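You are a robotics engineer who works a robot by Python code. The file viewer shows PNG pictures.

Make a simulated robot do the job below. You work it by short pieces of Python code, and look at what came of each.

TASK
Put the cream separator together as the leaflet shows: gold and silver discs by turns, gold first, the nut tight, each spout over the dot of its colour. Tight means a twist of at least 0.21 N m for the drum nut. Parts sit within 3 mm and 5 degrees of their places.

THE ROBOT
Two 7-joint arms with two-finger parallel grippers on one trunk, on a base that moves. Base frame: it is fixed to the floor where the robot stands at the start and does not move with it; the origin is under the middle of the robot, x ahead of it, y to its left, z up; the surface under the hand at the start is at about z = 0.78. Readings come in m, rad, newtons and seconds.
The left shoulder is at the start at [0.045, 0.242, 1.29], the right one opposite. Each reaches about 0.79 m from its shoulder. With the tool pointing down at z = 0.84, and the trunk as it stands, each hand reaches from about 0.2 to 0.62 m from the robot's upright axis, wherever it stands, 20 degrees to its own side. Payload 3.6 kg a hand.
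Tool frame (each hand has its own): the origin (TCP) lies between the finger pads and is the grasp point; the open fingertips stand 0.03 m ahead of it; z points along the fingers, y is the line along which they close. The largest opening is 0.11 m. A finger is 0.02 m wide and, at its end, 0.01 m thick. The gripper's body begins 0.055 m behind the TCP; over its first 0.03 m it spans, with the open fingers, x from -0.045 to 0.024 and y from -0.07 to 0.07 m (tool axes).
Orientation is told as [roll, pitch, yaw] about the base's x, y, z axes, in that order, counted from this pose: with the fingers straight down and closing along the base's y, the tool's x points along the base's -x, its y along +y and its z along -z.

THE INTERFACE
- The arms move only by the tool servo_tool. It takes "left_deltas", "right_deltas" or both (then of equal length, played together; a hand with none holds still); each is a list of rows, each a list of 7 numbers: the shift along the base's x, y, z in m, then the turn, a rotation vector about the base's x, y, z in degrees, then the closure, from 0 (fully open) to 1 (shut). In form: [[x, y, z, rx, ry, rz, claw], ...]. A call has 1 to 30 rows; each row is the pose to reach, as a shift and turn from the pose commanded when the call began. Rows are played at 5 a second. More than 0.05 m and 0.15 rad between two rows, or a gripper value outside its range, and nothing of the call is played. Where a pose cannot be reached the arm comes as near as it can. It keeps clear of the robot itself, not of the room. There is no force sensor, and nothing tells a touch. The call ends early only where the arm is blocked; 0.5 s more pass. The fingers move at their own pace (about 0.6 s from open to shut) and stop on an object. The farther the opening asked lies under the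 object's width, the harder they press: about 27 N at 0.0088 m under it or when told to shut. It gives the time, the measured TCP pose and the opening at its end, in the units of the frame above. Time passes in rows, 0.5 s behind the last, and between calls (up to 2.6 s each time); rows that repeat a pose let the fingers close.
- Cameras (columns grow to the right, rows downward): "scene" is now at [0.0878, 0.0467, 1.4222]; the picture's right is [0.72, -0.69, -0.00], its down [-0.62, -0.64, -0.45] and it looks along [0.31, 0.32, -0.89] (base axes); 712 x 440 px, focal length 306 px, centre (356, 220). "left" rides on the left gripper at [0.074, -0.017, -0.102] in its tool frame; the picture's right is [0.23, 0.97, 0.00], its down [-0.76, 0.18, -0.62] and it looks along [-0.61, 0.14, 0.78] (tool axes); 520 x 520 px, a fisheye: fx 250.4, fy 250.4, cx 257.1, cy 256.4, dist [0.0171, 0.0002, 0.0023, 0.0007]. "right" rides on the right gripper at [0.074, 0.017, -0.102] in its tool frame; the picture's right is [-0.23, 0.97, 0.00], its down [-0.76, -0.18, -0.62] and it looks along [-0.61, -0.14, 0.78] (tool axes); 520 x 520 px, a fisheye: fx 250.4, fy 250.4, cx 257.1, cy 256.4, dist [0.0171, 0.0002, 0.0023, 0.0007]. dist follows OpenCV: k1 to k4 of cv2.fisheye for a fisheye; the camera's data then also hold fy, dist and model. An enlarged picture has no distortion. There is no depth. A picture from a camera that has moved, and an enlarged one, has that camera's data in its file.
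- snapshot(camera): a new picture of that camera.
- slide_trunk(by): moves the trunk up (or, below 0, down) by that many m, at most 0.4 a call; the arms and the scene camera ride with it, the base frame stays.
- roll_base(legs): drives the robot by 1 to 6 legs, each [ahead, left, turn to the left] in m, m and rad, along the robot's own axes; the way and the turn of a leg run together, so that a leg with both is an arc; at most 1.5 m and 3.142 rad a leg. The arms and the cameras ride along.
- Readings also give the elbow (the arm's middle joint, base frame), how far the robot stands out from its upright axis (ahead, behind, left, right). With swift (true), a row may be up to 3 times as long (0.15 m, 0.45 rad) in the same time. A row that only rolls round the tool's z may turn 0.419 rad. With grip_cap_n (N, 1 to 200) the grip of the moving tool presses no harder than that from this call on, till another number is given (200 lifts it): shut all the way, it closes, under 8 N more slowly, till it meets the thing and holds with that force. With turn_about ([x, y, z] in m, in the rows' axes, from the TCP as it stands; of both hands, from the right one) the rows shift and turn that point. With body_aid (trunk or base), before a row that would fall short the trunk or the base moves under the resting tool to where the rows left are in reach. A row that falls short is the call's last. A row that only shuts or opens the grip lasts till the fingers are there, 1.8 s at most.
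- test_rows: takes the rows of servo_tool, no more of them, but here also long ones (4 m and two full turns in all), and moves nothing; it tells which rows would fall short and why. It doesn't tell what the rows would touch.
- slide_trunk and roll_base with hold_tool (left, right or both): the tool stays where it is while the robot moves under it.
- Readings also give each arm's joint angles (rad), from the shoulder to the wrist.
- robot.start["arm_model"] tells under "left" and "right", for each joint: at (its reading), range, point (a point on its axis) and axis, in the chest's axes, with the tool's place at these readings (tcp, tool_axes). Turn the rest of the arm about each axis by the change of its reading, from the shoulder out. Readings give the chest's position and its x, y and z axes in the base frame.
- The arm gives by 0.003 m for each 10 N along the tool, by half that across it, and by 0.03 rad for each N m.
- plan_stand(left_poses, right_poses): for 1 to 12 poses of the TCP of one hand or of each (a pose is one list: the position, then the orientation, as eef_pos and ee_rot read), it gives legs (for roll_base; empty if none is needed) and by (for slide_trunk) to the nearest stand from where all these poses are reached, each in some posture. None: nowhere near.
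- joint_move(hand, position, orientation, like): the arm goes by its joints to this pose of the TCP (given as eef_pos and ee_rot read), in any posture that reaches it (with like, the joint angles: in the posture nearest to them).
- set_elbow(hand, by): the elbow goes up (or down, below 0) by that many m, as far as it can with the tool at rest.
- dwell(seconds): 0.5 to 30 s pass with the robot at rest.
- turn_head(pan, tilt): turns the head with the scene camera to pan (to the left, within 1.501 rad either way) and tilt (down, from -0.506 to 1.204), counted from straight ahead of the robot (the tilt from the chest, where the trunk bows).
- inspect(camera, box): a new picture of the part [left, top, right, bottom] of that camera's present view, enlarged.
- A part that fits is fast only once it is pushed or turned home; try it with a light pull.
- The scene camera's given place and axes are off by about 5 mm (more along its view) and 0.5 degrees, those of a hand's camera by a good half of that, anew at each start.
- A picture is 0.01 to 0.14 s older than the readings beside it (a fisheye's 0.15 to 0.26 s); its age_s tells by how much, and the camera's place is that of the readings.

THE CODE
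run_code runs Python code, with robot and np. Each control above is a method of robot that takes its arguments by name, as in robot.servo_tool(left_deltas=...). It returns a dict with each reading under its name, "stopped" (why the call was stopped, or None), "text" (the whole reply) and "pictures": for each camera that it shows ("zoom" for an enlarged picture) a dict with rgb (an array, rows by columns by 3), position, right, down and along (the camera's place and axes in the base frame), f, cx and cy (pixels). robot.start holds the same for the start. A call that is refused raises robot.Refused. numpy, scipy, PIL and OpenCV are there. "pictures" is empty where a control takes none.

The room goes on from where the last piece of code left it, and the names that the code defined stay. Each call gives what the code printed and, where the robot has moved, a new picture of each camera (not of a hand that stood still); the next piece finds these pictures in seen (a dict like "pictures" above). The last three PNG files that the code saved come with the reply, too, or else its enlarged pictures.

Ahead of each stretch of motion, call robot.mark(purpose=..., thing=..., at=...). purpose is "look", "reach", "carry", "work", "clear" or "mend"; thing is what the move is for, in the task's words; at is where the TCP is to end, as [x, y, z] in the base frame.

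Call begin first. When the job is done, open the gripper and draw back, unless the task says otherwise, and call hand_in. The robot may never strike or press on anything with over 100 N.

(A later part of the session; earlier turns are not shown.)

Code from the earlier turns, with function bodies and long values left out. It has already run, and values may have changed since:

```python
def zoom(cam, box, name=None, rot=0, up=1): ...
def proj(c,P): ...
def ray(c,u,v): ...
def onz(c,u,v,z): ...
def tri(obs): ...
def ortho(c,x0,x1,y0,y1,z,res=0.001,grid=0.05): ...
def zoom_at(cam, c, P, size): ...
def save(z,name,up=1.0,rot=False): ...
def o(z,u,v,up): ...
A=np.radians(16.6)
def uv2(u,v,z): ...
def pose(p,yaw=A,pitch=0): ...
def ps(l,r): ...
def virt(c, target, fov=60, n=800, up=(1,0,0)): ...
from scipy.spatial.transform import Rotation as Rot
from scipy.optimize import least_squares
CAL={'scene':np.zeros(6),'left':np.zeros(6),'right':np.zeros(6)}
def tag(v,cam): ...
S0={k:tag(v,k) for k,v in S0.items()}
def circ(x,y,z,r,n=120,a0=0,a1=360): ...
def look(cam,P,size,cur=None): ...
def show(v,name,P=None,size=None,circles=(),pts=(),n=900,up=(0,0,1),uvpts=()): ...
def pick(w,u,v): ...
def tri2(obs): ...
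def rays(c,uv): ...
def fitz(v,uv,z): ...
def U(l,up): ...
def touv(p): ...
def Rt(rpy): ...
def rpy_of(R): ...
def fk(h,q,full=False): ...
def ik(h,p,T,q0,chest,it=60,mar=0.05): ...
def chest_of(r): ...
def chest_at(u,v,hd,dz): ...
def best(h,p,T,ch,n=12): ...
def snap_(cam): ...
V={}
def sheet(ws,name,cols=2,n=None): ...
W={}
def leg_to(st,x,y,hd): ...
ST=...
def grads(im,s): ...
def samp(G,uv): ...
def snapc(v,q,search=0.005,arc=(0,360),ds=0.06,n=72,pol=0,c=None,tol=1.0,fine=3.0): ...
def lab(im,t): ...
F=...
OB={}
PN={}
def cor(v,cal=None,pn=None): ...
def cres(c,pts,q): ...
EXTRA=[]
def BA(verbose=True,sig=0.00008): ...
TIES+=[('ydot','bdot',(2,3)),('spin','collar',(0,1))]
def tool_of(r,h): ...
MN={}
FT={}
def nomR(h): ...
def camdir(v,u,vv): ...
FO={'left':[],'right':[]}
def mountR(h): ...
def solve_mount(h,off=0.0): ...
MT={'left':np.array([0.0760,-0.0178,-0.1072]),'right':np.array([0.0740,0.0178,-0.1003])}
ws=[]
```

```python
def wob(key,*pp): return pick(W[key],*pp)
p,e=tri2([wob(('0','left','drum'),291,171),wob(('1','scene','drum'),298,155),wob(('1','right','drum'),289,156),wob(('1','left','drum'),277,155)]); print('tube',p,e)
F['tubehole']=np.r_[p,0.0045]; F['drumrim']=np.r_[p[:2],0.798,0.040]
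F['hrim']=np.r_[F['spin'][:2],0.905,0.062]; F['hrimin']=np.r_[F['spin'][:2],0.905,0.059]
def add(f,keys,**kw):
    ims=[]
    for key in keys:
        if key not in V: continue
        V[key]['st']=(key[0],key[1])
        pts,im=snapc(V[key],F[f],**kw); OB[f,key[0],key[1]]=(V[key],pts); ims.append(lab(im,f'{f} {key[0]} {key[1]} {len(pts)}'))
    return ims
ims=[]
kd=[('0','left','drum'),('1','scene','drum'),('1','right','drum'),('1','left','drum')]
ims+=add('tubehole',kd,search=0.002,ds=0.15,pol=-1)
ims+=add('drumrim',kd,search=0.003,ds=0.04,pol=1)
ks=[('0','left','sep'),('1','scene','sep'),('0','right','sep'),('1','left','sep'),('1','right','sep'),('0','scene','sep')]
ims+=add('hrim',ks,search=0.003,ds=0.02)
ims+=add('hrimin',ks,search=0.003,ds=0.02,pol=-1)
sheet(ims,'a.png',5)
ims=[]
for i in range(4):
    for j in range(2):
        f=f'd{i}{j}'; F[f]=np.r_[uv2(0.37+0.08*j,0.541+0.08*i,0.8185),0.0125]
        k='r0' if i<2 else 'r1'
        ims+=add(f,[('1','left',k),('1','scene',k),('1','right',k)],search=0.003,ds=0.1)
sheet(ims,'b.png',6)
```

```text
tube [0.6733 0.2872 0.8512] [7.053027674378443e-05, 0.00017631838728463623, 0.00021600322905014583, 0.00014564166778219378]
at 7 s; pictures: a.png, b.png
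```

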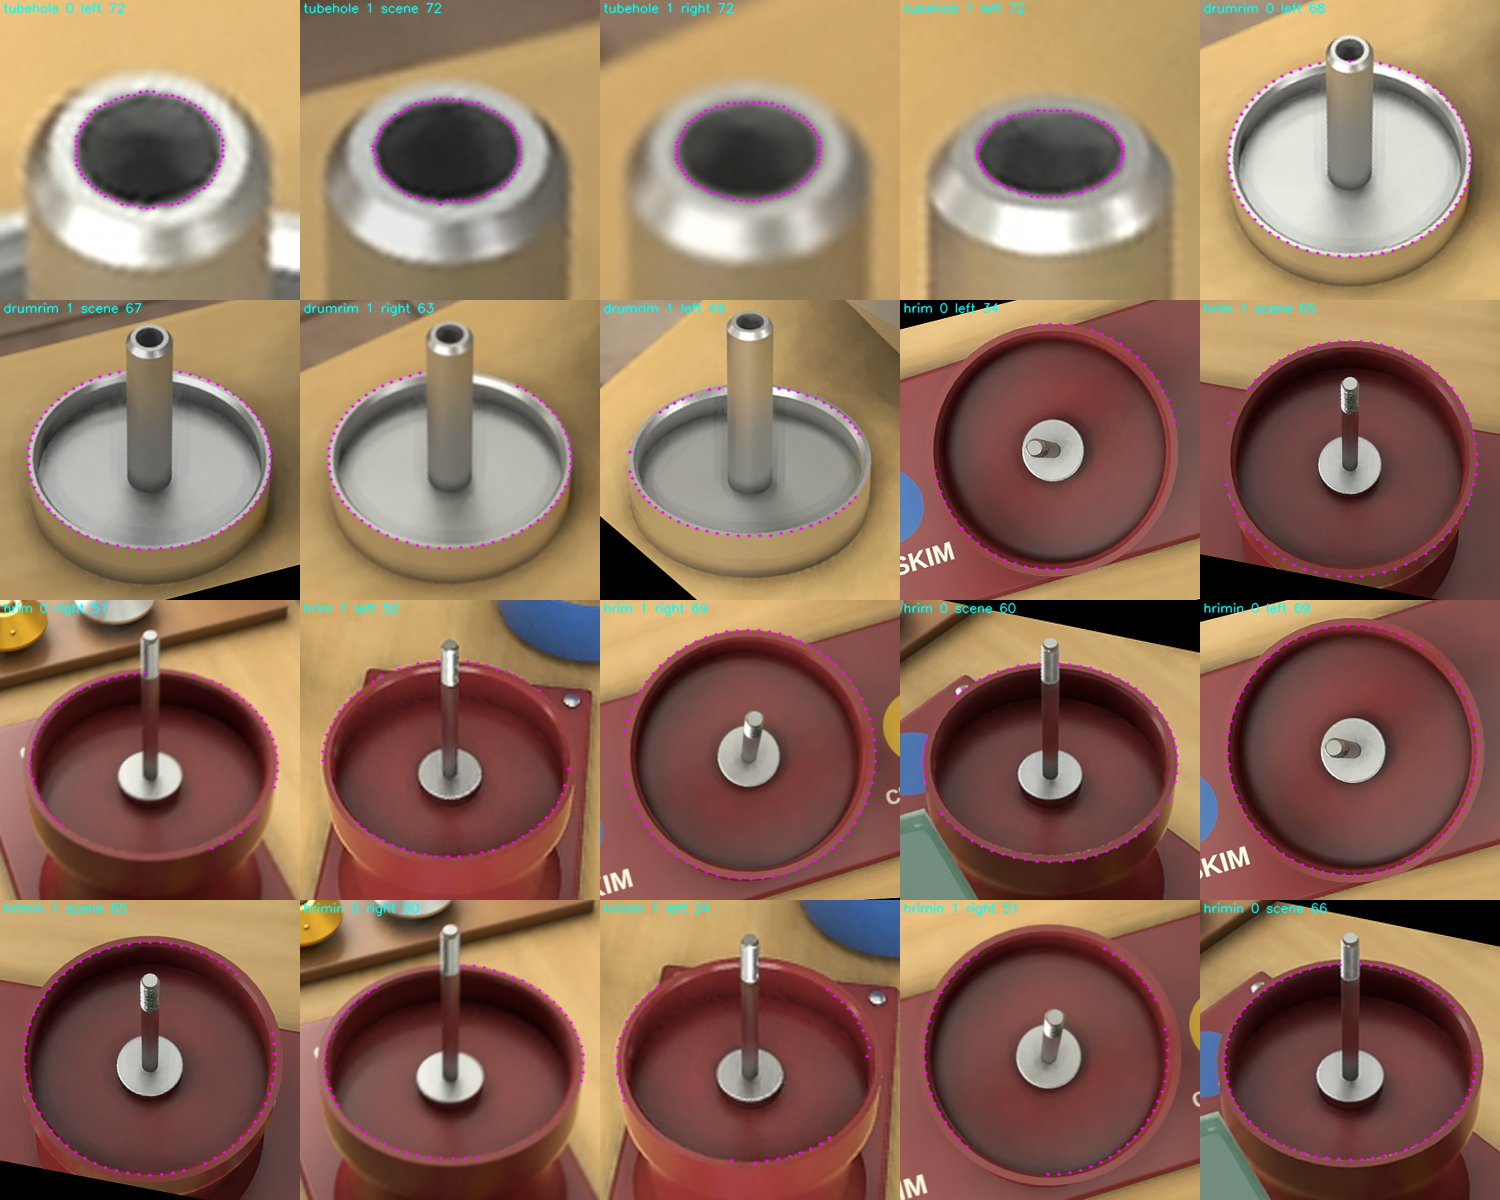

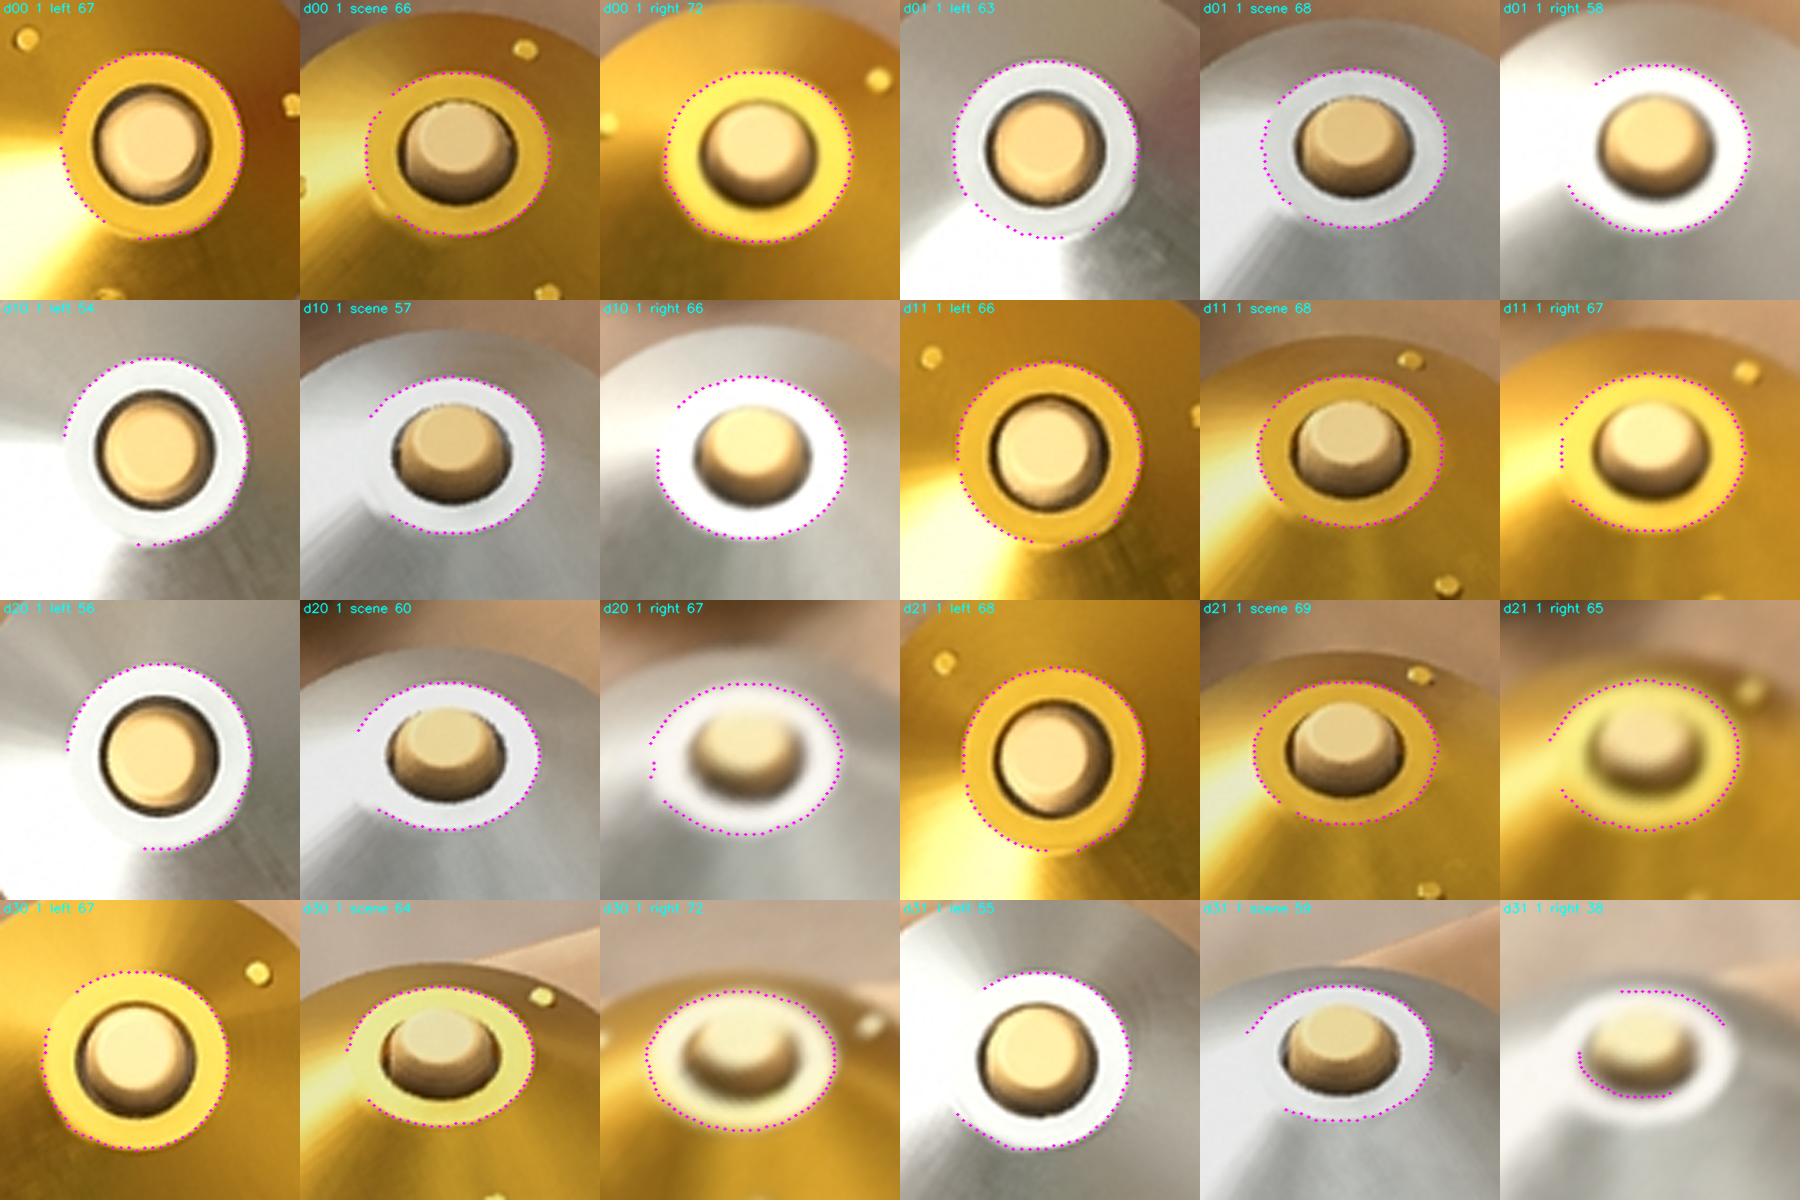

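```python
for k in[('hrim','0','left'),('hrim','0','right'),('hrimin','0','right'),('hrimin','1','left'),('d31','1','right')]: OB.pop(k)
NOM={'left':np.array([0.074,-0.017,-0.102]),'right':np.array([0.074,0.017,-0.102])}
def mount_prior(x,H,g,cams,sts,fs,n0):
    for h in('left','right'):
        i=6*cams.index(h); t=nomR(h).T@(MT[h]-NOM[h]); w=1/0.0006**2
        for j in range(3): H[i+j,i+j]+=w; g[i+j]+=w*(x[i+j]-t[j])
EXTRA[:]=[mount_prior]
BA(0)
ims=[]
for i in range(4):
    for j in range(2):
        f=f'e{i}{j}'; F[f]=np.r_[F[f'd{i}{j}'][:2],0.8055,0.029]
        k='r0' if i<2 else 'r1'
        im=add(f,[('1','left',k)],search=0.002,ds=0.04)+add(f,[('1','scene',k),('1','right',k)][:2 if i<2 else 1],search=0.002,ds=0.04,arc=(70,290))
        if j==0: ims+=im
kr=[('1','left','r2'),('1','scene','r2'),('1','right','r2'),('0','left','far')]
F['disthole']=np.r_[uv2(0.53,0.781,0.832),0.008]; F['distrim']=np.r_[uv2(0.53,0.781,0.819),0.029]
F['whitehole']=np.r_[uv2(0.53,0.701,0.830),0.008]; F['whiterim']=np.r_[uv2(0.53,0.701,0.8055),0.029]
F['plugtop']=np.r_[0.3292,0.7454,0.9042,0.009]; F['nuthole']=np.r_[0.2631,0.8859,0.803,0.0036]
ims+=add('disthole',kr,search=0.003,ds=0.1,pol=-1)+add('distrim',kr,search=0.003,ds=0.05)+add('whitehole',kr,search=0.003,ds=0.1,pol=-1)+add('whiterim',kr,search=0.003,ds=0.05,pol=1)
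ims+=add('plugtop',kr[:3],search=0.003,ds=0.15,pol=1)+add('nuthole',kr,search=0.003,ds=0.15,pol=-1)
sheet(ims,'a.png',6)
BA(2)
```

```text
scene [  5.1   -0.63  11.36  -3.67 -12.18   1.48] +- [0.86 0.8  0.82 1.1  1.25 1.5 ]
left [-0.18  1.44 -5.02  7.82 -3.51 -5.7 ] +- [0.5  0.49 0.5  1.07 1.25 1.4 ]
right [ 0.56 -1.33  0.76  0.8   4.27  1.97] +- [0.49 0.49 0.5  1.04 1.3  1.4 ]
('0', 'left') [ 0.49  0.08  0.09  1.1  -0.01 -0.52]
('0', 'right') [ 0.41  0.   -1.17  0.41  0.39  0.21]
('0', 'scene') [ 0.16  0.1  -0.26 -0.08 -0.11  0.37]
('1', 'left') [-0.32 -0.1   0.16 -0.4  -0.31  0.  ]
('1', 'right') [-0.64 -0.34  0.6  -0.34 -0.   -0.03]
('1', 'scene') [-0.   -0.12  0.41 -0.02 -0.25 -0.33]
bdot [255.63 521.31 792.7   23.95] +- [0.65 0.63 1.07 0.05]
collar [289.97 408.44 888.3   15.89] +- [0.59 0.56 0.93 0.04]
d00 [200.92 623.08 819.86  12.03] +- [0.7  0.7  1.03 0.04]
d01 [277.27 646.62 820.01  12.01] +- [0.73 0.73 1.03 0.04]
d10 [177.27 699.55 819.72  12.13] +- [0.77 0.79 1.03 0.04]
d11 [253.75 723.03 819.94  12.01] +- [0.79 0.81 1.04 0.04]
d20 [153.74 775.74 820.09  12.1 ] +- [0.85 0.88 1.03 0.04]
d21 [230.08 799.17 820.29  12.05] +- [0.86 0.91 1.04 0.04]
d30 [130.27 852.1  819.99  12.07] +- [0.94 1.   1.05 0.04]
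d31 [206.48 875.65 820.17  12.1 ] +- [0.95 1.03 1.06 0.05]
disthole [282.99 899.26 833.93   7.83] +- [0.98 1.07 1.04 0.04]
distrim [282.94 899.28 820.87  27.93] +- [0.98 1.07 1.06 0.06]
drumrim [670.93 287.87 798.59  40.38] +- [1.05 0.87 1.16 0.08]
e00 [200.9  623.11 806.4   28.92] +- [0.71 0.71 1.05 0.06]
e01 [277.23 646.68 806.41  29.01] +- [0.73 0.73 1.06 0.07]
e10 [177.37 699.53 806.42  28.96] +- [0.77 0.79 1.05 0.07]
e11 [253.73 723.04 806.33  28.96] +- [0.79 0.82 1.06 0.07]
e20 [153.8  775.69 806.72  28.94] +- [0.85 0.89 1.07 0.07]
e21 [230.14 799.18 806.69  28.96] +- [0.87 0.92 1.08 0.07]
e30 [130.3  851.94 806.75  28.97] +- [0.94 1.   1.08 0.07]
e31 [206.52 875.32 806.99  28.99] +- [0.95 1.03 1.1  0.07]
hoodtop [486.43 330.25 848.93  17.93] +- [0.76 0.68 1.02 0.04]
hrim [290.1  408.29 902.39  62.75] +- [0.59 0.57 0.92 0.11]
hrimin [290.02 408.38 902.62  59.15] +- [0.59 0.57 0.92 0.11]
nuthole [261.94 881.73 806.03   4.09] +- [0.96 1.04 1.08 0.03]
plugtop [330.02 746.39 903.62   8.4 ] +- [0.81 0.84 0.94 0.05]
ring [349.63 -48.62 799.88  36.4 ] +- [0.89 1.18 1.34 0.09]
spin [289.99 408.34 983.41   2.96] +- [0.58 0.56 0.8  0.03]
tubehole [670.47 287.91 855.02   4.39] +- [1.02 0.86 1.06 0.03]
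whitehole [306.49 822.89 830.94   7.78] +- [0.9  0.95 1.03 0.03]
whiterim [306.57 822.92 806.46  29.11] +- [0.91 0.96 1.07 0.06]
ydot [324.61 295.83 792.75  23.97] +- [0.64 0.61 1.08 0.05]
yhole [507.11  44.02 802.36  24.77] +- [0.94 0.94 1.16 0.06]
  poor ('drumrim', '1', 'left') 0.57
  poor ('hrim', '1', 'left') 2.53
  poor ('hrimin', '1', 'right') 1.63
  poor ('disthole', '1', 'right') 0.26
  poor ('plugtop', '1', 'scene') 2.99
  poor ('plugtop', '1', 'right') 0.39
at 7 s; pictures: a.png
```

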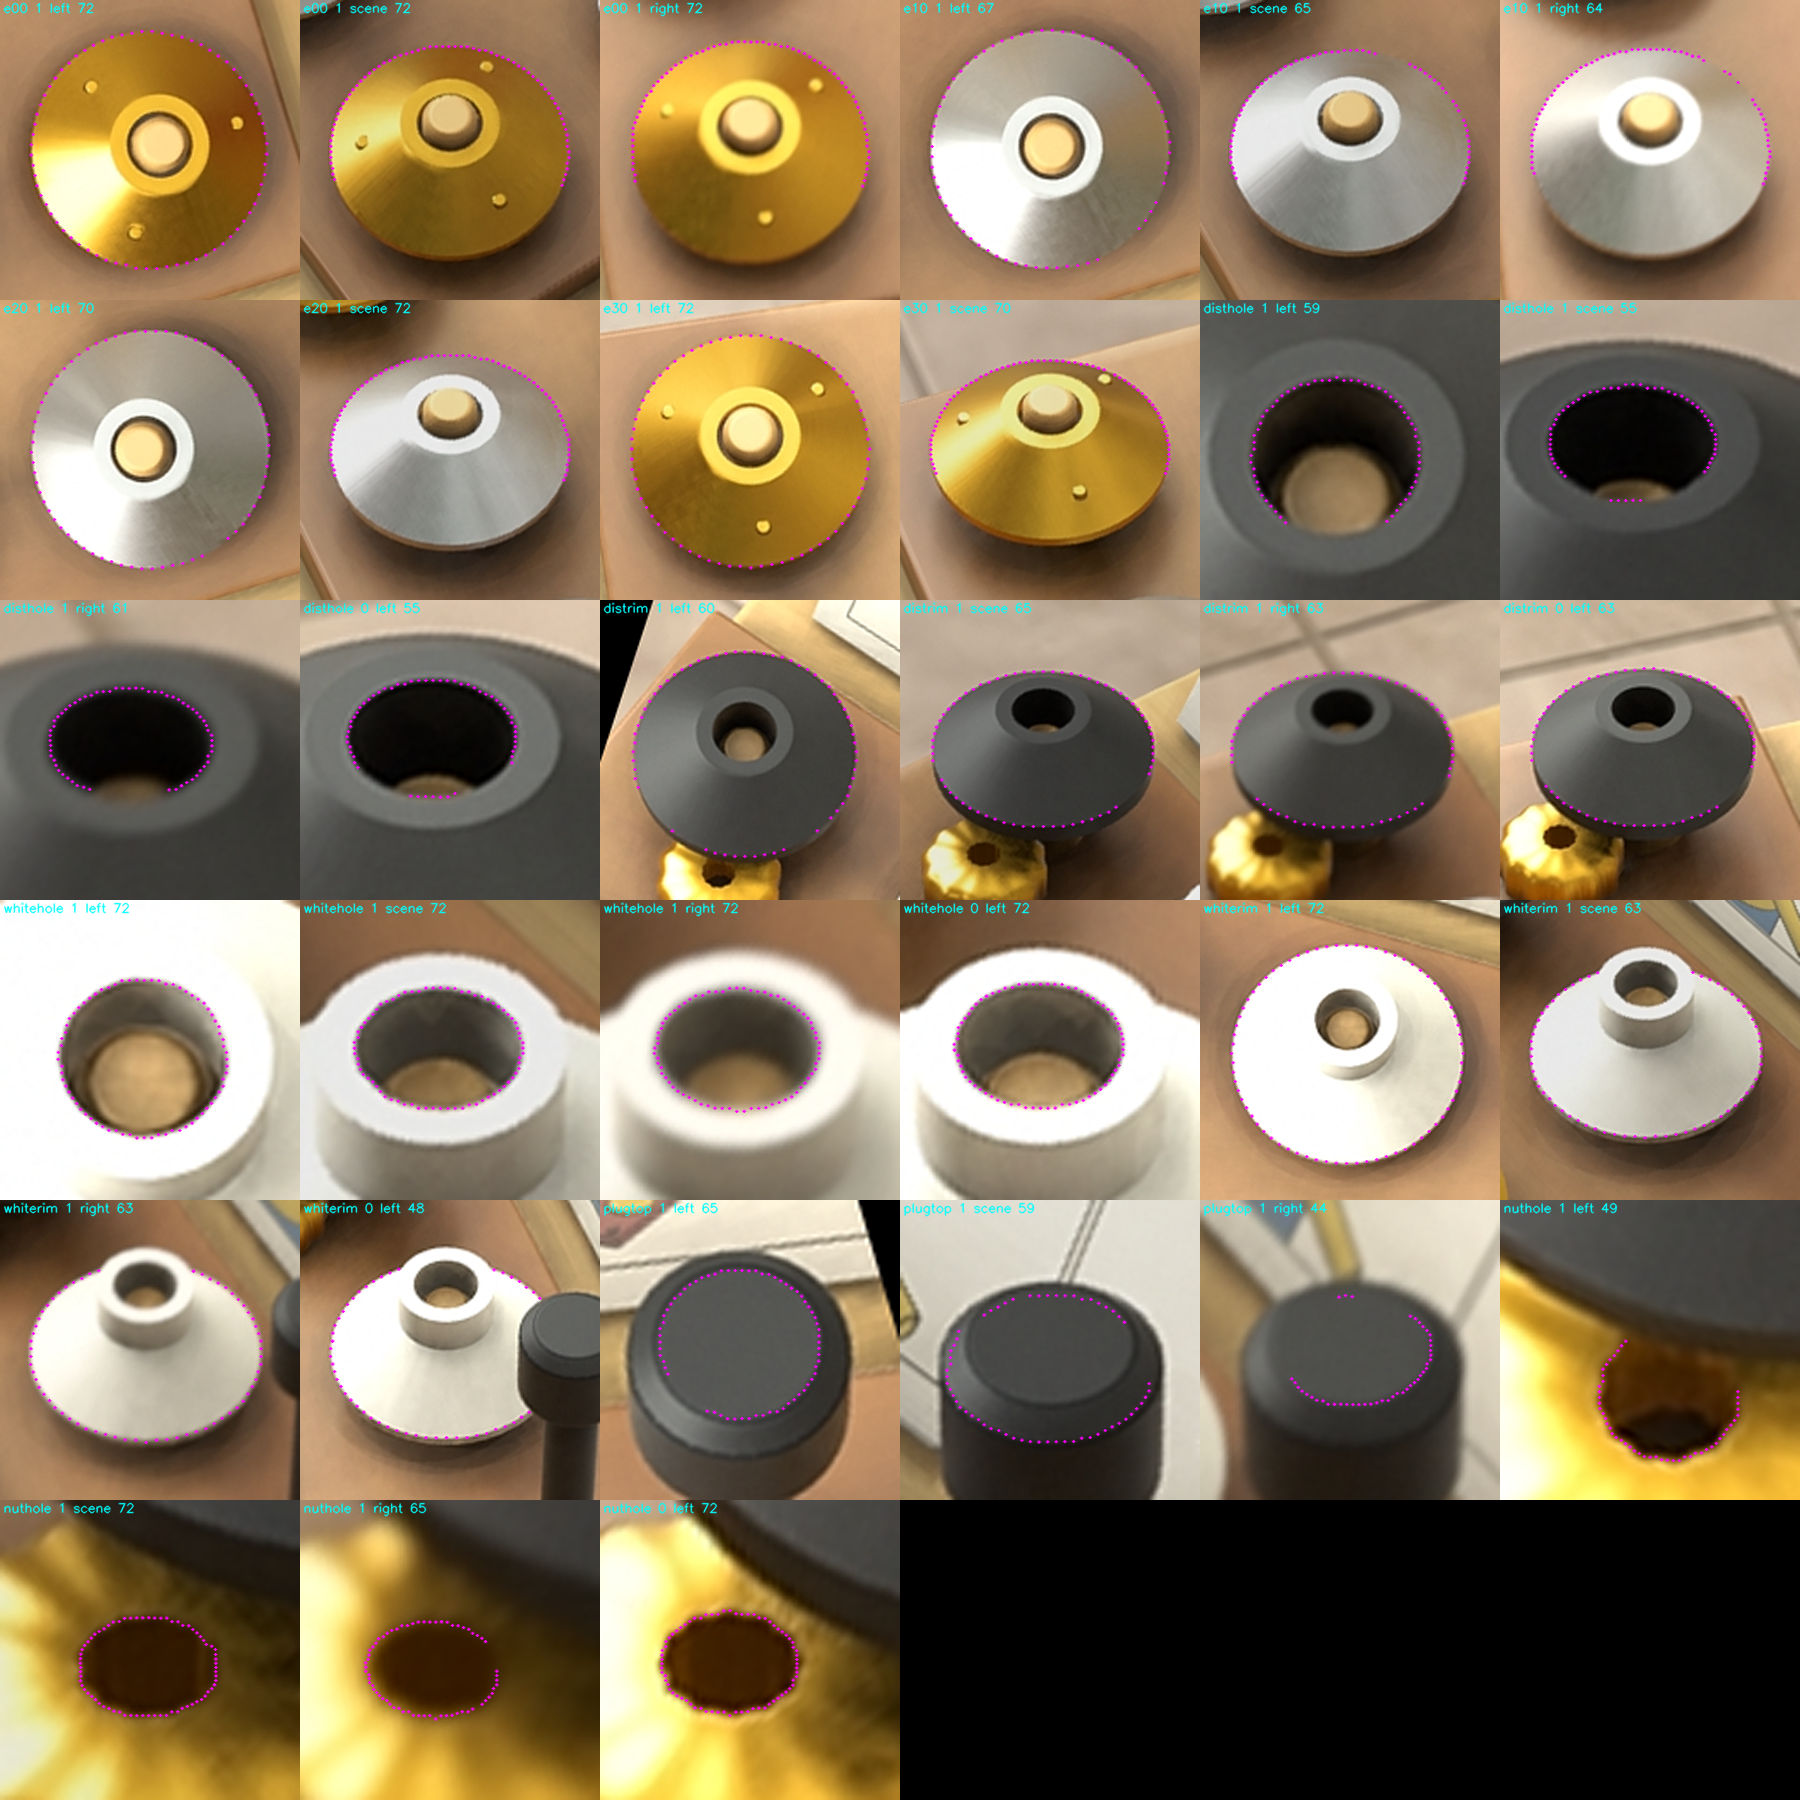

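```python
for k in[('drumrim','1','left'),('hrim','1','left'),('hrimin','1','right'),('plugtop','1','scene'),('plugtop','1','right')]: OB.pop(k)
F['plugtop']=np.r_[0.3300,0.7462,0.9042,0.0085]; OB.pop(('plugtop','1','left'))
TIES+=[('spin','hrim',(0,1)),('spin','hrimin',(0,1)),('hrim','hrimin',(2,)),('tubehole','drumrim',(0,1))]
BA(0)
robot.mark(purpose='reach',thing='drum base',at=[0.67,0.288,0.85])
ST=robot.slide_trunk(by=-0.14); print(ST['text'])
```

```text
time_s: 8.8
left_eef_pos: [0.2161, 0.7548, 1.0983]
left_ee_rot: [0.004, -0.001, 0.288]
left_width: 0.1102
left_joint angles: [2.353, 1.449, -1.702, 2.131, 2.862, -2.484, 1.707]
left_elbow: [-0.0356, 0.8459, 1.184]
right_eef_pos: [0.2991, 0.4218, 1.0544]
right_ee_rot: [-0.001, -0.002, 0.288]
right_width: 0.1101
right_joint angles: [2.375, 0.058, -1.805, 1.885, 2.559, -1.468, 2.079]
right_elbow: [0.3763, 0.1558, 1.3274]
trunk travel left (down, up): [-0.264, 0.499]
robot x, y, heading: [-0.0201, 0.2783, 0.292]
stands out: [0.42, 0.307, 0.614, 0.303]
chest position: [0.0439, 0.2975, 1.1521]
chest axes: [[0.9427, 0.2804, -0.1809], [-0.2851, 0.9585, -0.0001], [0.1734, 0.0517, 0.9835]]
head pan, tilt: [0.0, 0.949]
at 9 s; pictures: scene, right, left
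```

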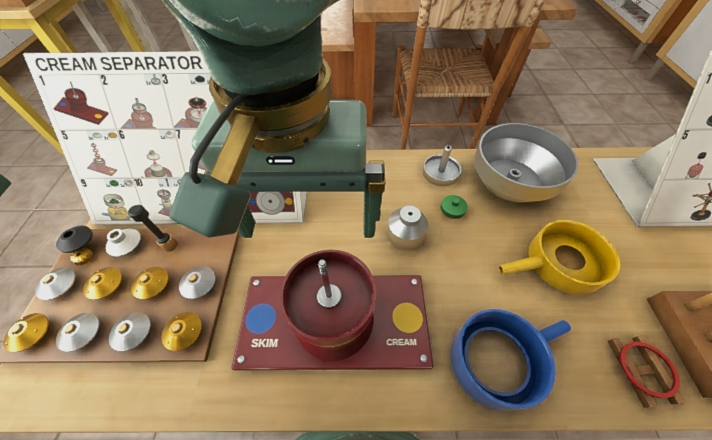

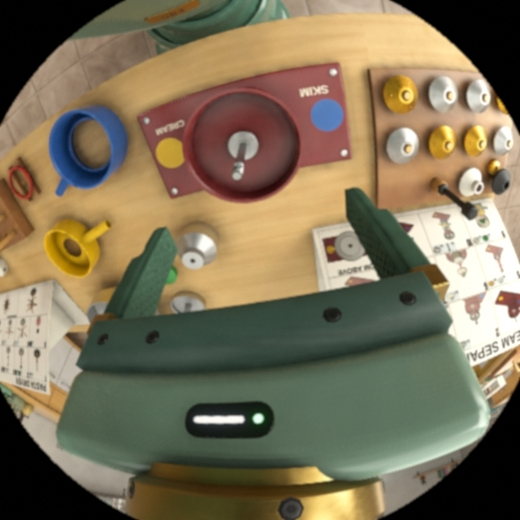

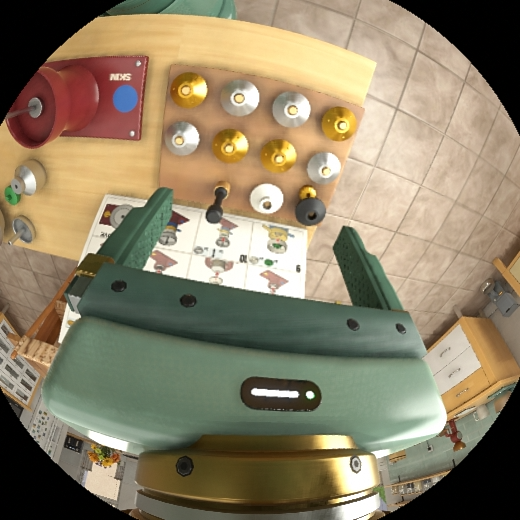

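```python
OPT={'ydot':dict(),'bdot':dict(),'collar':dict(pol=1),'spin':dict(),'hoodtop':dict(pol=1),'yhole':dict(pol=-1),'tubehole':dict(pol=-1),'drumrim':dict(pol=1),
'hrim':dict(),'hrimin':dict(),'ring':dict(),'disthole':dict(pol=-1),'whitehole':dict(pol=-1),'whiterim':dict(pol=1),'distrim':dict(),'nuthole':dict(pol=-1)}
def station(st,cam,feats,search=0.002,keep=True,minpts=25):
    cur=snap_(cam); cur['st']=(st,cam); V[st,cam,'all']=cur; PN.pop((st,cam),None); ims=[]; got={}
    for f in feats:
        kw={}
        if isinstance(f,tuple): f,kw=f
        q=F[f]
        try:
            v=look(cam,q[:3],max(2.5*q[3]+2*search+0.004,0.03),cur)
        except Exception as e: print(f,e); continue
        v['st']=(st,cam); V[st,cam,f]=v
        o_=dict(search=search,ds=0.01); o_.update(OPT.get(f,{})); o_.update(kw)
        pts,im=snapc(v,q,**o_); ims.append(lab(im,f'{f} {st} {cam} {len(pts)}'))
        if len(pts)>=minpts: got[f]=(v,pts)
    # this camera's pose from the known circles
    pri=np.array([.0008]*3+[.0014]*3)
    def res(x,ws):
        return np.concatenate([x/pri]+[w*cres(cor(v,None,{(st,cam):x}),p,F[f])/(0.0001*np.sqrt(len(p)/3)) for (f,(v,p)),w in zip(got.items(),ws)])
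    ws=np.ones(len(got)); x=np.zeros(6)
    for it in range(3):
        x=least_squares(res,x,args=(ws,),x_scale=1e-3,loss='soft_l1').x
        es=np.array([np.sqrt(np.mean(cres(cor(v,None,{(st,cam):x}),p,F[f])**2)) for f,(v,p) in got.items()])
        ws=1/np.sqrt(1+(es/0.0003)**4)
    PN[st,cam]=x
    print(st,cam,'dpose',np.round(x*1000,2),{f:(len(got[f][1]),round(float(e)*1000,2)) for f,e in zip(got,es)})
    if keep:
        for (f,vp),e in zip(got.items(),es):
            if e<0.0004: OB[f,st,cam]=vp
    return ims
ims=station('2','right',['spin','collar','ydot','bdot','hrim','hoodtop','yhole','d00','d01','d11','whitehole'])
ims+=station('2','left',['collar','bdot','d00','d01','d10','d11','d20','d21','d30','d31','e00','e31','disthole','distrim','whitehole','whiterim','nuthole'])
ims+=station('2','scene',['spin','collar','ydot','bdot','hrimin','hoodtop','yhole','tubehole','drumrim','ring','d00','d21','d30','disthole'])
sheet(ims,'a.png',7)
BA(1)
def true_tool(st,h):
    c=cor(V[st,h,'all']); Rc=np.stack([c['right'],c['down'],c['along']],1); T=Rc@mountR(h).T
    return c['position']-T@MT[h],T
for st in '012':
    for h in('left','right'):
        p,T=true_tool(st,h); print(st,h,p,rpy_of(T))
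```

```text
2 right dpose [-0.15  1.58 -0.14  1.04  0.55 -0.12] {'spin': (72, 0.04), 'collar': (49, 0.22), 'ydot': (59, 0.06), 'bdot': (72, 0.17), 'hrim': (60, 0.15), 'hoodtop': (72, 0.13), 'yhole': (72, 0.11), 'd00': (72, 0.07), 'd01': (62, 0.07), 'd11': (70, 0.05), 'whitehole': (72, 0.19)}
2 left dpose [-0.39  1.47  1.57 -2.27 -3.6  -1.29] {'collar': (66, 0.38), 'bdot': (72, 0.08), 'd00': (66, 0.09), 'd20': (29, 3.44), 'd21': (67, 0.11), 'd31': (28, 4.16), 'e00': (72, 0.09), 'disthole': (51, 0.1), 'distrim': (65, 0.08), 'whitehole': (72, 0.13), 'whiterim': (66, 0.15), 'nuthole': (28, 3.08)}
2 scene dpose [-0.   -0.18  0.46 -0.12 -0.19 -0.29] {'spin': (69, 0.04), 'collar': (65, 0.07), 'ydot': (72, 0.06), 'bdot': (72, 0.13), 'hrimin': (60, 0.09), 'hoodtop': (72, 0.11), 'yhole': (72, 0.14), 'tubehole': (72, 0.09), 'drumrim': (67, 0.09), 'ring': (70, 0.07), 'd00': (66, 0.06), 'd21': (70, 0.11), 'd30': (68, 0.08), 'disthole': (50, 0.13)}
scene [  5.35  -0.11  11.27  -3.99 -13.22  -0.01] +- [0.7  0.67 0.69 0.87 1.02 1.28]
left [-0.18  1.41 -4.93  7.96 -3.19 -7.15] +- [0.48 0.48 0.48 0.92 1.09 1.22]
right [ 0.49 -1.28  0.67  1.55  5.24  0.5 ] +- [0.47 0.47 0.48 0.84 1.09 1.21]
collar [289.26 408.43 887.65  15.91] +- [0.52 0.51 0.75 0.03]
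spin [289.3  408.33 982.9    2.96] +- [0.52 0.5  0.65 0.02]
  poor ('bdot', '1', 'left') 0.25
  poor ('d21', '1', 'right') 0.28
  poor ('disthole', '1', 'right') 0.31
  poor ('collar', '2', 'left') 0.28
0 left [0.3603 0.3898 1.2401] [0.0011 0.0004 0.0013]
0 right [0.3464 0.0475 1.1948] [-0.0005 -0.0007  0.    ]
1 left [0.2169 0.7545 1.2404] [0.0012 0.0015 0.2905]
1 right [0.301  0.4223 1.1946] [-0.0003 -0.0002  0.2894]
2 left [0.2165 0.7552 1.1004] [ 0.0015 -0.0024  0.2898]
2 right [0.3009 0.4221 1.0566] [-0.0003 -0.0009  0.2872]
at 9 s; pictures: none, as the robot has not moved
```

```python
from scipy.spatial.transform import Slerp
from scipy.ndimage import uniform_filter1d
CMD={'left':[np.array([0.2165,0.7550,1.0998]),Rt([0.0013,0,0.2897]),0.11],'right':[np.array([0.3005,0.4221,1.0555]),Rt([0,0,0.2885]),0.11]}
def plan(h,wps,hold=0,smooth=0.5,wmax=0.68):
    """wps: (pos, R or None, opening or None, speed[, least time]) -> poses at 5 per second, corners rounded"""
    P=[CMD[h][0]];Rs=[CMD[h][1]];O=[CMD[h][2]];T=[0.0]
    for w in wps:
        p=P[-1] if w[0] is None else np.asarray(w[0],float); R=Rs[-1] if w[1] is None else w[1]; o_=O[-1] if w[2] is None else w[2]
        ang=Rot.from_matrix(R@Rs[-1].T).magnitude()
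        dt=max(np.linalg.norm(p-P[-1])/w[3],ang/wmax,w[4] if len(w)>4 else 0,0.02)
        P.append(p);Rs.append(R);O.append(o_);T.append(T[-1]+dt)
    n=int(np.ceil((T[-1]+smooth)/0.2-1e-6)); T=np.array(T)*(n*0.2-smooth)/T[-1]+smooth/2
    t=np.arange(-100,n*20+101)*0.01; tc=np.clip(t,T[0],T[-1])
    q=Slerp(T,Rot.from_matrix(Rs))(tc).as_quat()
    for i in range(1,len(q)):
        if q[i]@q[i-1]<0: q[i]*=-1
    X=np.c_[np.stack([np.interp(tc,T,np.array(P)[:,k]) for k in range(3)],1),q,np.interp(tc,T,O)]
    k=int(round(smooth*100))|1; X=uniform_filter1d(X,k,axis=0,mode='nearest')
    out=[[x[:3],Rot.from_quat(x[3:7]).as_matrix(),float(x[7])] for x in X[120:120+20*n:20]]
    out[-1]=[P[-1],Rs[-1],O[-1]]
    return out+[out[-1]]*hold
def rows(h,poses):
    p0,R0_,_=CMD[h]
    return [[float(x) for x in np.r_[p-p0,np.degrees(Rot.from_matrix(R@R0_.T).as_rotvec()),np.clip(1-o_/0.11,0,1)]] for p,R,o_ in poses]
def brief(r,hs=('left','right')):
    print('stopped:',r['stopped'],'t',r['time_s'],'chest',r['chest position'])
    for h in hs:
        print(h,'err mm',np.round((np.array(r[h+'_eef_pos'])-CMD[h][0])*1000,1),'mrad',np.round(Rot.from_matrix(Rt(r[h+'_ee_rot'])@CMD[h][1].T).as_rotvec()*1000,1),'w',r[h+'_width'],'q',r[h+'_joint angles'],'elbow',r[h+'_elbow'])
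def test(**pl):
    kw={}
    n=max(len(v) for v in pl.values())
    for h,v in pl.items():
        v=v+[v[-1]]*(n-len(v))
        if n>30: v=[v[i] for i in np.round(np.linspace(0,n-1,30)).astype(int)]
        kw[h+'_deltas']=rows(h,v)
    r=robot.test_rows(**kw); print(n,'rows:',r['text']); return r
def run(cap=None,**pl):
    global ST
    n=max(len(v) for v in pl.values()); pl={h:v+[v[-1]]*(n-len(v)) for h,v in pl.items()}
    assert n<=30,n
    kw={h+'_deltas':rows(h,v) for h,v in pl.items()}
    if cap: kw['grip_cap_n']=cap
    ST=robot.servo_tool(**kw)
    for h,v in pl.items(): CMD[h]=list(v[-1])
    brief(ST,pl.keys())
    if ST['stopped']: print(ST['text']); raise RuntimeError('stopped')
    return ST
def mark(purpose,thing,at): robot.mark(purpose=purpose,thing=thing,at=[float(x) for x in at])
def dirv(a): return np.array([np.cos(a),np.sin(a),0])
def Zv(z): return np.array([0,0,z])
def XY(f,z): return np.r_[F[f][:2],z]
Rg=Rt([0,-0.22,A+0.05]); g=XY('tubehole',0.847)-0.002*dirv(A+0.05); print(g)
pl=plan('right',[(CMD['right'][0]+0.10*dirv(-0.3),Rt([0,-0.06,A]),0.09,0.22),(g+Zv(0.085)-0.015*dirv(A),Rg,0.045,0.22),(g,Rg,0.045,0.09)])
r=test(right=pl)
```

```text
[0.6685 0.2878 0.847 ]
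17 rows: every row is in reach
at 9 s; pictures: scene
```

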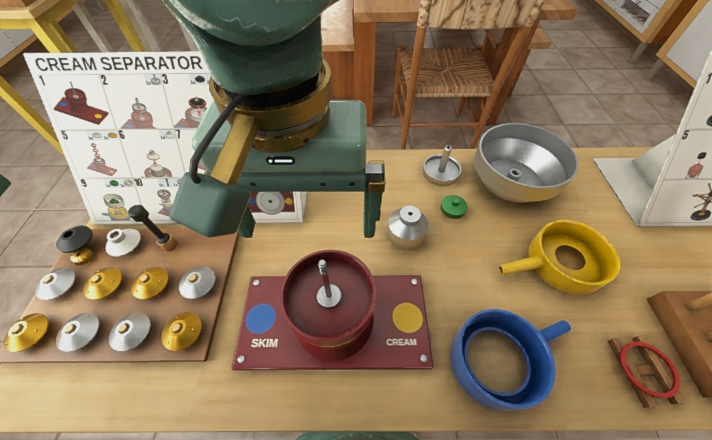

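```python
mark('reach','drum base',g)
run(right=pl)
def station(st,cam,feats,search=0.004,keep=True,minpts=25,quiet=False):
    cur=snap_(cam); cur['st']=(st,cam); V[st,cam,'all']=cur; PN.pop((st,cam),None); vs={}
    for f in feats:
        kw={}
        if isinstance(f,tuple): f,kw=f
        q=F[f]
        try: v=look(cam,q[:3],max(2.4*q[3]+2*search+0.003,0.03),cur)
        except Exception as e: print(f,e); continue
        v['st']=(st,cam); V[st,cam,f]=v; vs[f]=(v,kw)
    pri=np.array([.001]*3+[.002]*3); x=np.zeros(6)
    for sr in(search,0.0007):
        ims=[]; got={}
        for f,(v,kw) in vs.items():
            o_=dict(search=sr,ds=0.01); o_.update(OPT.get(f,{})); o_.update(kw)
            pts,im=snapc(v,F[f],**o_); ims.append(lab(im,f'{f} {st} {cam} {len(pts)}'))
            if len(pts)>=minpts: got[f]=(v,pts)
        def res(x,ws):
            return np.concatenate([x/pri]+[w*cres(cor(v,None,{(st,cam):x}),p,F[f])/(0.0001*np.sqrt(len(p)/3)) for (f,(v,p)),w in zip(got.items(),ws)])
        ws=np.array([(len(p)/72)**2 for v,p in got.values()]); w0=ws.copy()
        for it in range(4):
            x=least_squares(res,x,args=(ws,),x_scale=1e-3,loss='soft_l1').x
            es=np.array([np.sqrt(np.mean(cres(cor(v,None,{(st,cam):x}),p,F[f])**2)) for f,(v,p) in got.items()])
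            ws=np.sqrt(w0)/np.sqrt(1+(es/0.0003)**4)
        PN[st,cam]=x
    if not quiet: print(st,cam,'dpose',np.round(x*1000,2),{f:(len(got[f][1]),round(float(e)*1000,2)) for f,e in zip(got,es)})
    if keep:
        for (f,vp),e in zip(got.items(),es):
            if e<0.0003 and len(vp[1])>=36: OB[f,st,cam]=vp
    return ims
def where(st,h):
    p,T=true_tool(st,h); print(h,'true-cmd mm',np.round((p-CMD[h][0])*1000,2),'mrad',np.round(Rot.from_matrix(T@CMD[h][1].T).as_rotvec()*1000,1)); return p,T
ims=station('3','right',['tubehole','drumrim','hoodtop','yhole'])
sheet(ims,'a.png',4)
p,T=where('3','right'); print('tube in tool',T.T@(F['tubehole'][:3]-p))
ws=[]
for sgn in(1,-1):
    P=p+T@[0,sgn*(ST['right_width']/2+0.002),0.024]; v=look('right',P,0.04,V['3','right','all']); v['st']=('3','right')
    cs=[p+T@[x,sgn*(ST['right_width']/2+0.00025),0.03] for x in(-0.0095,0,0.0095)]
    w=show(v,None,P,0.04,pts=cs,n=650); W['ft3',sgn]=w; ws.append(w)
sheet(ws,'b.png',2)
```

```text
stopped: None t 13.2 chest [0.0462, 0.2977, 1.1506]
right err mm [ 0.8 -1.1 -1.4] mrad [-3.9 -3.5 -1.8] w 0.0445 q [1.7, 0.387, -1.906, 1.059, 1.904, -1.248, 1.014] elbow [0.4443, 0.0674, 1.1229]
3 right dpose [ 1.16 -0.1   0.55  0.25 -0.19 -0.73] {'tubehole': (72, 0.06), 'drumrim': (56, 0.06)}
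right true-cmd mm [-0.25 -0.   -0.29] mrad [-1.2 -2.2 -0.6]
tube in tool [-0.0038 -0.0001 -0.0067]
at 13 s; pictures: scene, right, a.png, b.png
```

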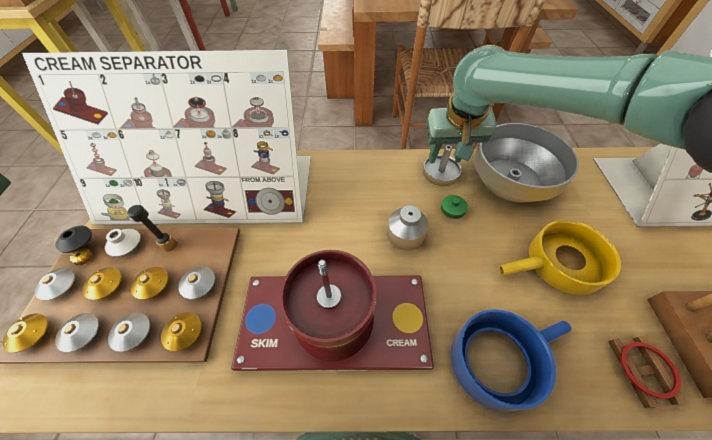

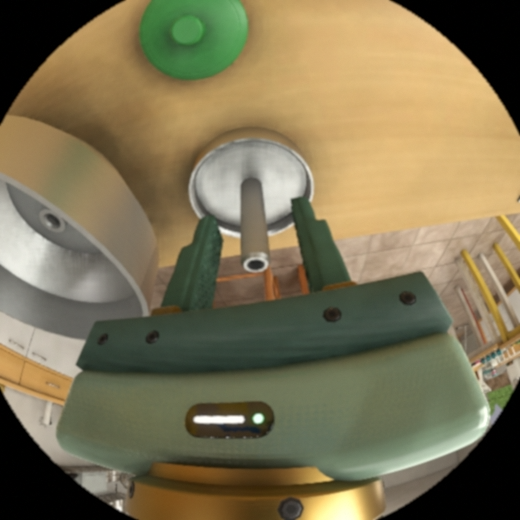

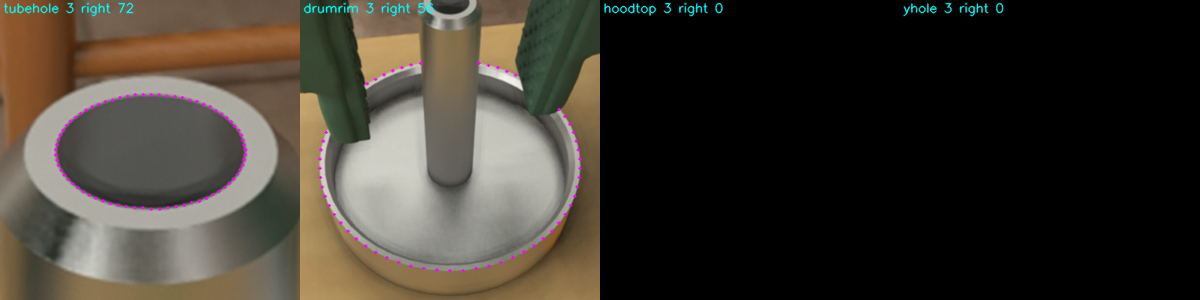

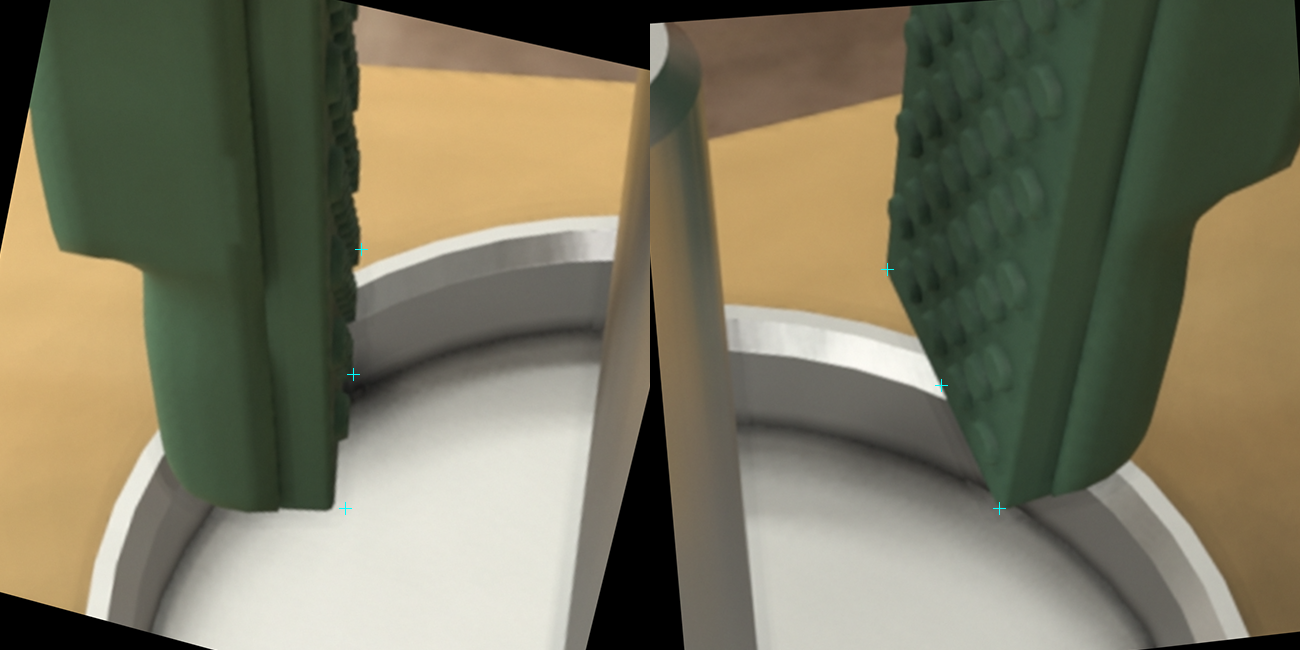

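```python
for sgn,xs,pp in((1,1,(333,511)),(-1,1,(355,509)),(-1,-1,(238,273))):
    v,u,vv=pick(W['ft3',sgn],*pp); FO['right'].append((camdir(v,u,vv),xs,sgn,ST['right_width']))
for off in(0,0.0004,0.0008,0.0012): print(off,solve_mount('right',off),solve_mount('left',off))
def grip(h,opening,cap=None,n=1):
    return run(cap=cap,**{h:[[CMD[h][0],CMD[h][1],opening]]*n})
ZT=0.7800
Rp=Rt([0,-0.22,A+0.45])
def carry_to(h,obj_now,obj_goal,Rnew):
    """TCP position that puts the held point obj_now at obj_goal with the tool turned to Rnew"""
    return np.asarray(obj_goal)-Rnew@CMD[h][1].T@(np.asarray(obj_now)-CMD[h][0])
hov=carry_to('right',XY('tubehole',ZT),XY('spin',0.991),Rp); print(hov)
old=CMD['right'][2]; CMD['right'][2]=0
pl=plan('right',[(g+Zv(0.085),None,None,0.15),(0.5*(g+hov)+Zv(0.115),Rt([0,-0.22,A+0.25]),None,0.22),(hov+Zv(0.022),Rp,None,0.2),(hov,Rp,None,0.06)])
r=test(right=pl); CMD['right'][2]=old
if 'every row' in r['text']:
    grip('right',0.0)
    mark('carry','drum base',hov-Zv(0.103))
    run(right=pl)
```

```text
0 (array([ 0.0733,  0.0174, -0.0995,  0.0094]), np.float64(0.5829453402294502)) (array([ 0.0756, -0.0177, -0.1068,  0.0096]), np.float64(0.14520101202314395))
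0.0004 (array([ 0.0739,  0.0176, -0.1006,  0.0095]), np.float64(0.45051234227655446)) (array([ 0.0762, -0.0179, -0.1078,  0.0097]), np.float64(0.14625510363227429))
0.0008 (array([ 0.0746,  0.0177, -0.1017,  0.0096]), np.float64(0.45338933650765356)) (array([ 0.0767, -0.018 , -0.1088,  0.0097]), np.float64(0.14730919478135596))
0.0012 (array([ 0.0752,  0.0178, -0.1028,  0.0096]), np.float64(0.4562663317992932)) (array([ 0.0773, -0.0181, -0.1098,  0.0098]), np.float64(0.14836328689472184))
[0.2878 0.407  1.058 ]
18 rows: every row is in reach
stopped: None t 14.0 chest [0.0462, 0.2977, 1.1506]
right err mm [ 0.8 -0.9 -1. ] mrad [-2.1 -2.9 -1.4] w 0.0147 q [1.7, 0.387, -1.904, 1.059, 1.904, -1.25, 1.014] elbow [0.4443, 0.0674, 1.1229]
stopped: None t 18.0 chest [0.0462, 0.298, 1.1501]
right err mm [-0.8  0.3  0.2] mrad [0.7 0.7 5.5] w 0.0148 q [2.402, 0.129, -1.735, 2.117, 2.274, -1.388, 1.857] elbow [0.3774, 0.1339, 1.3324]
at 18 s; pictures: scene, right
```

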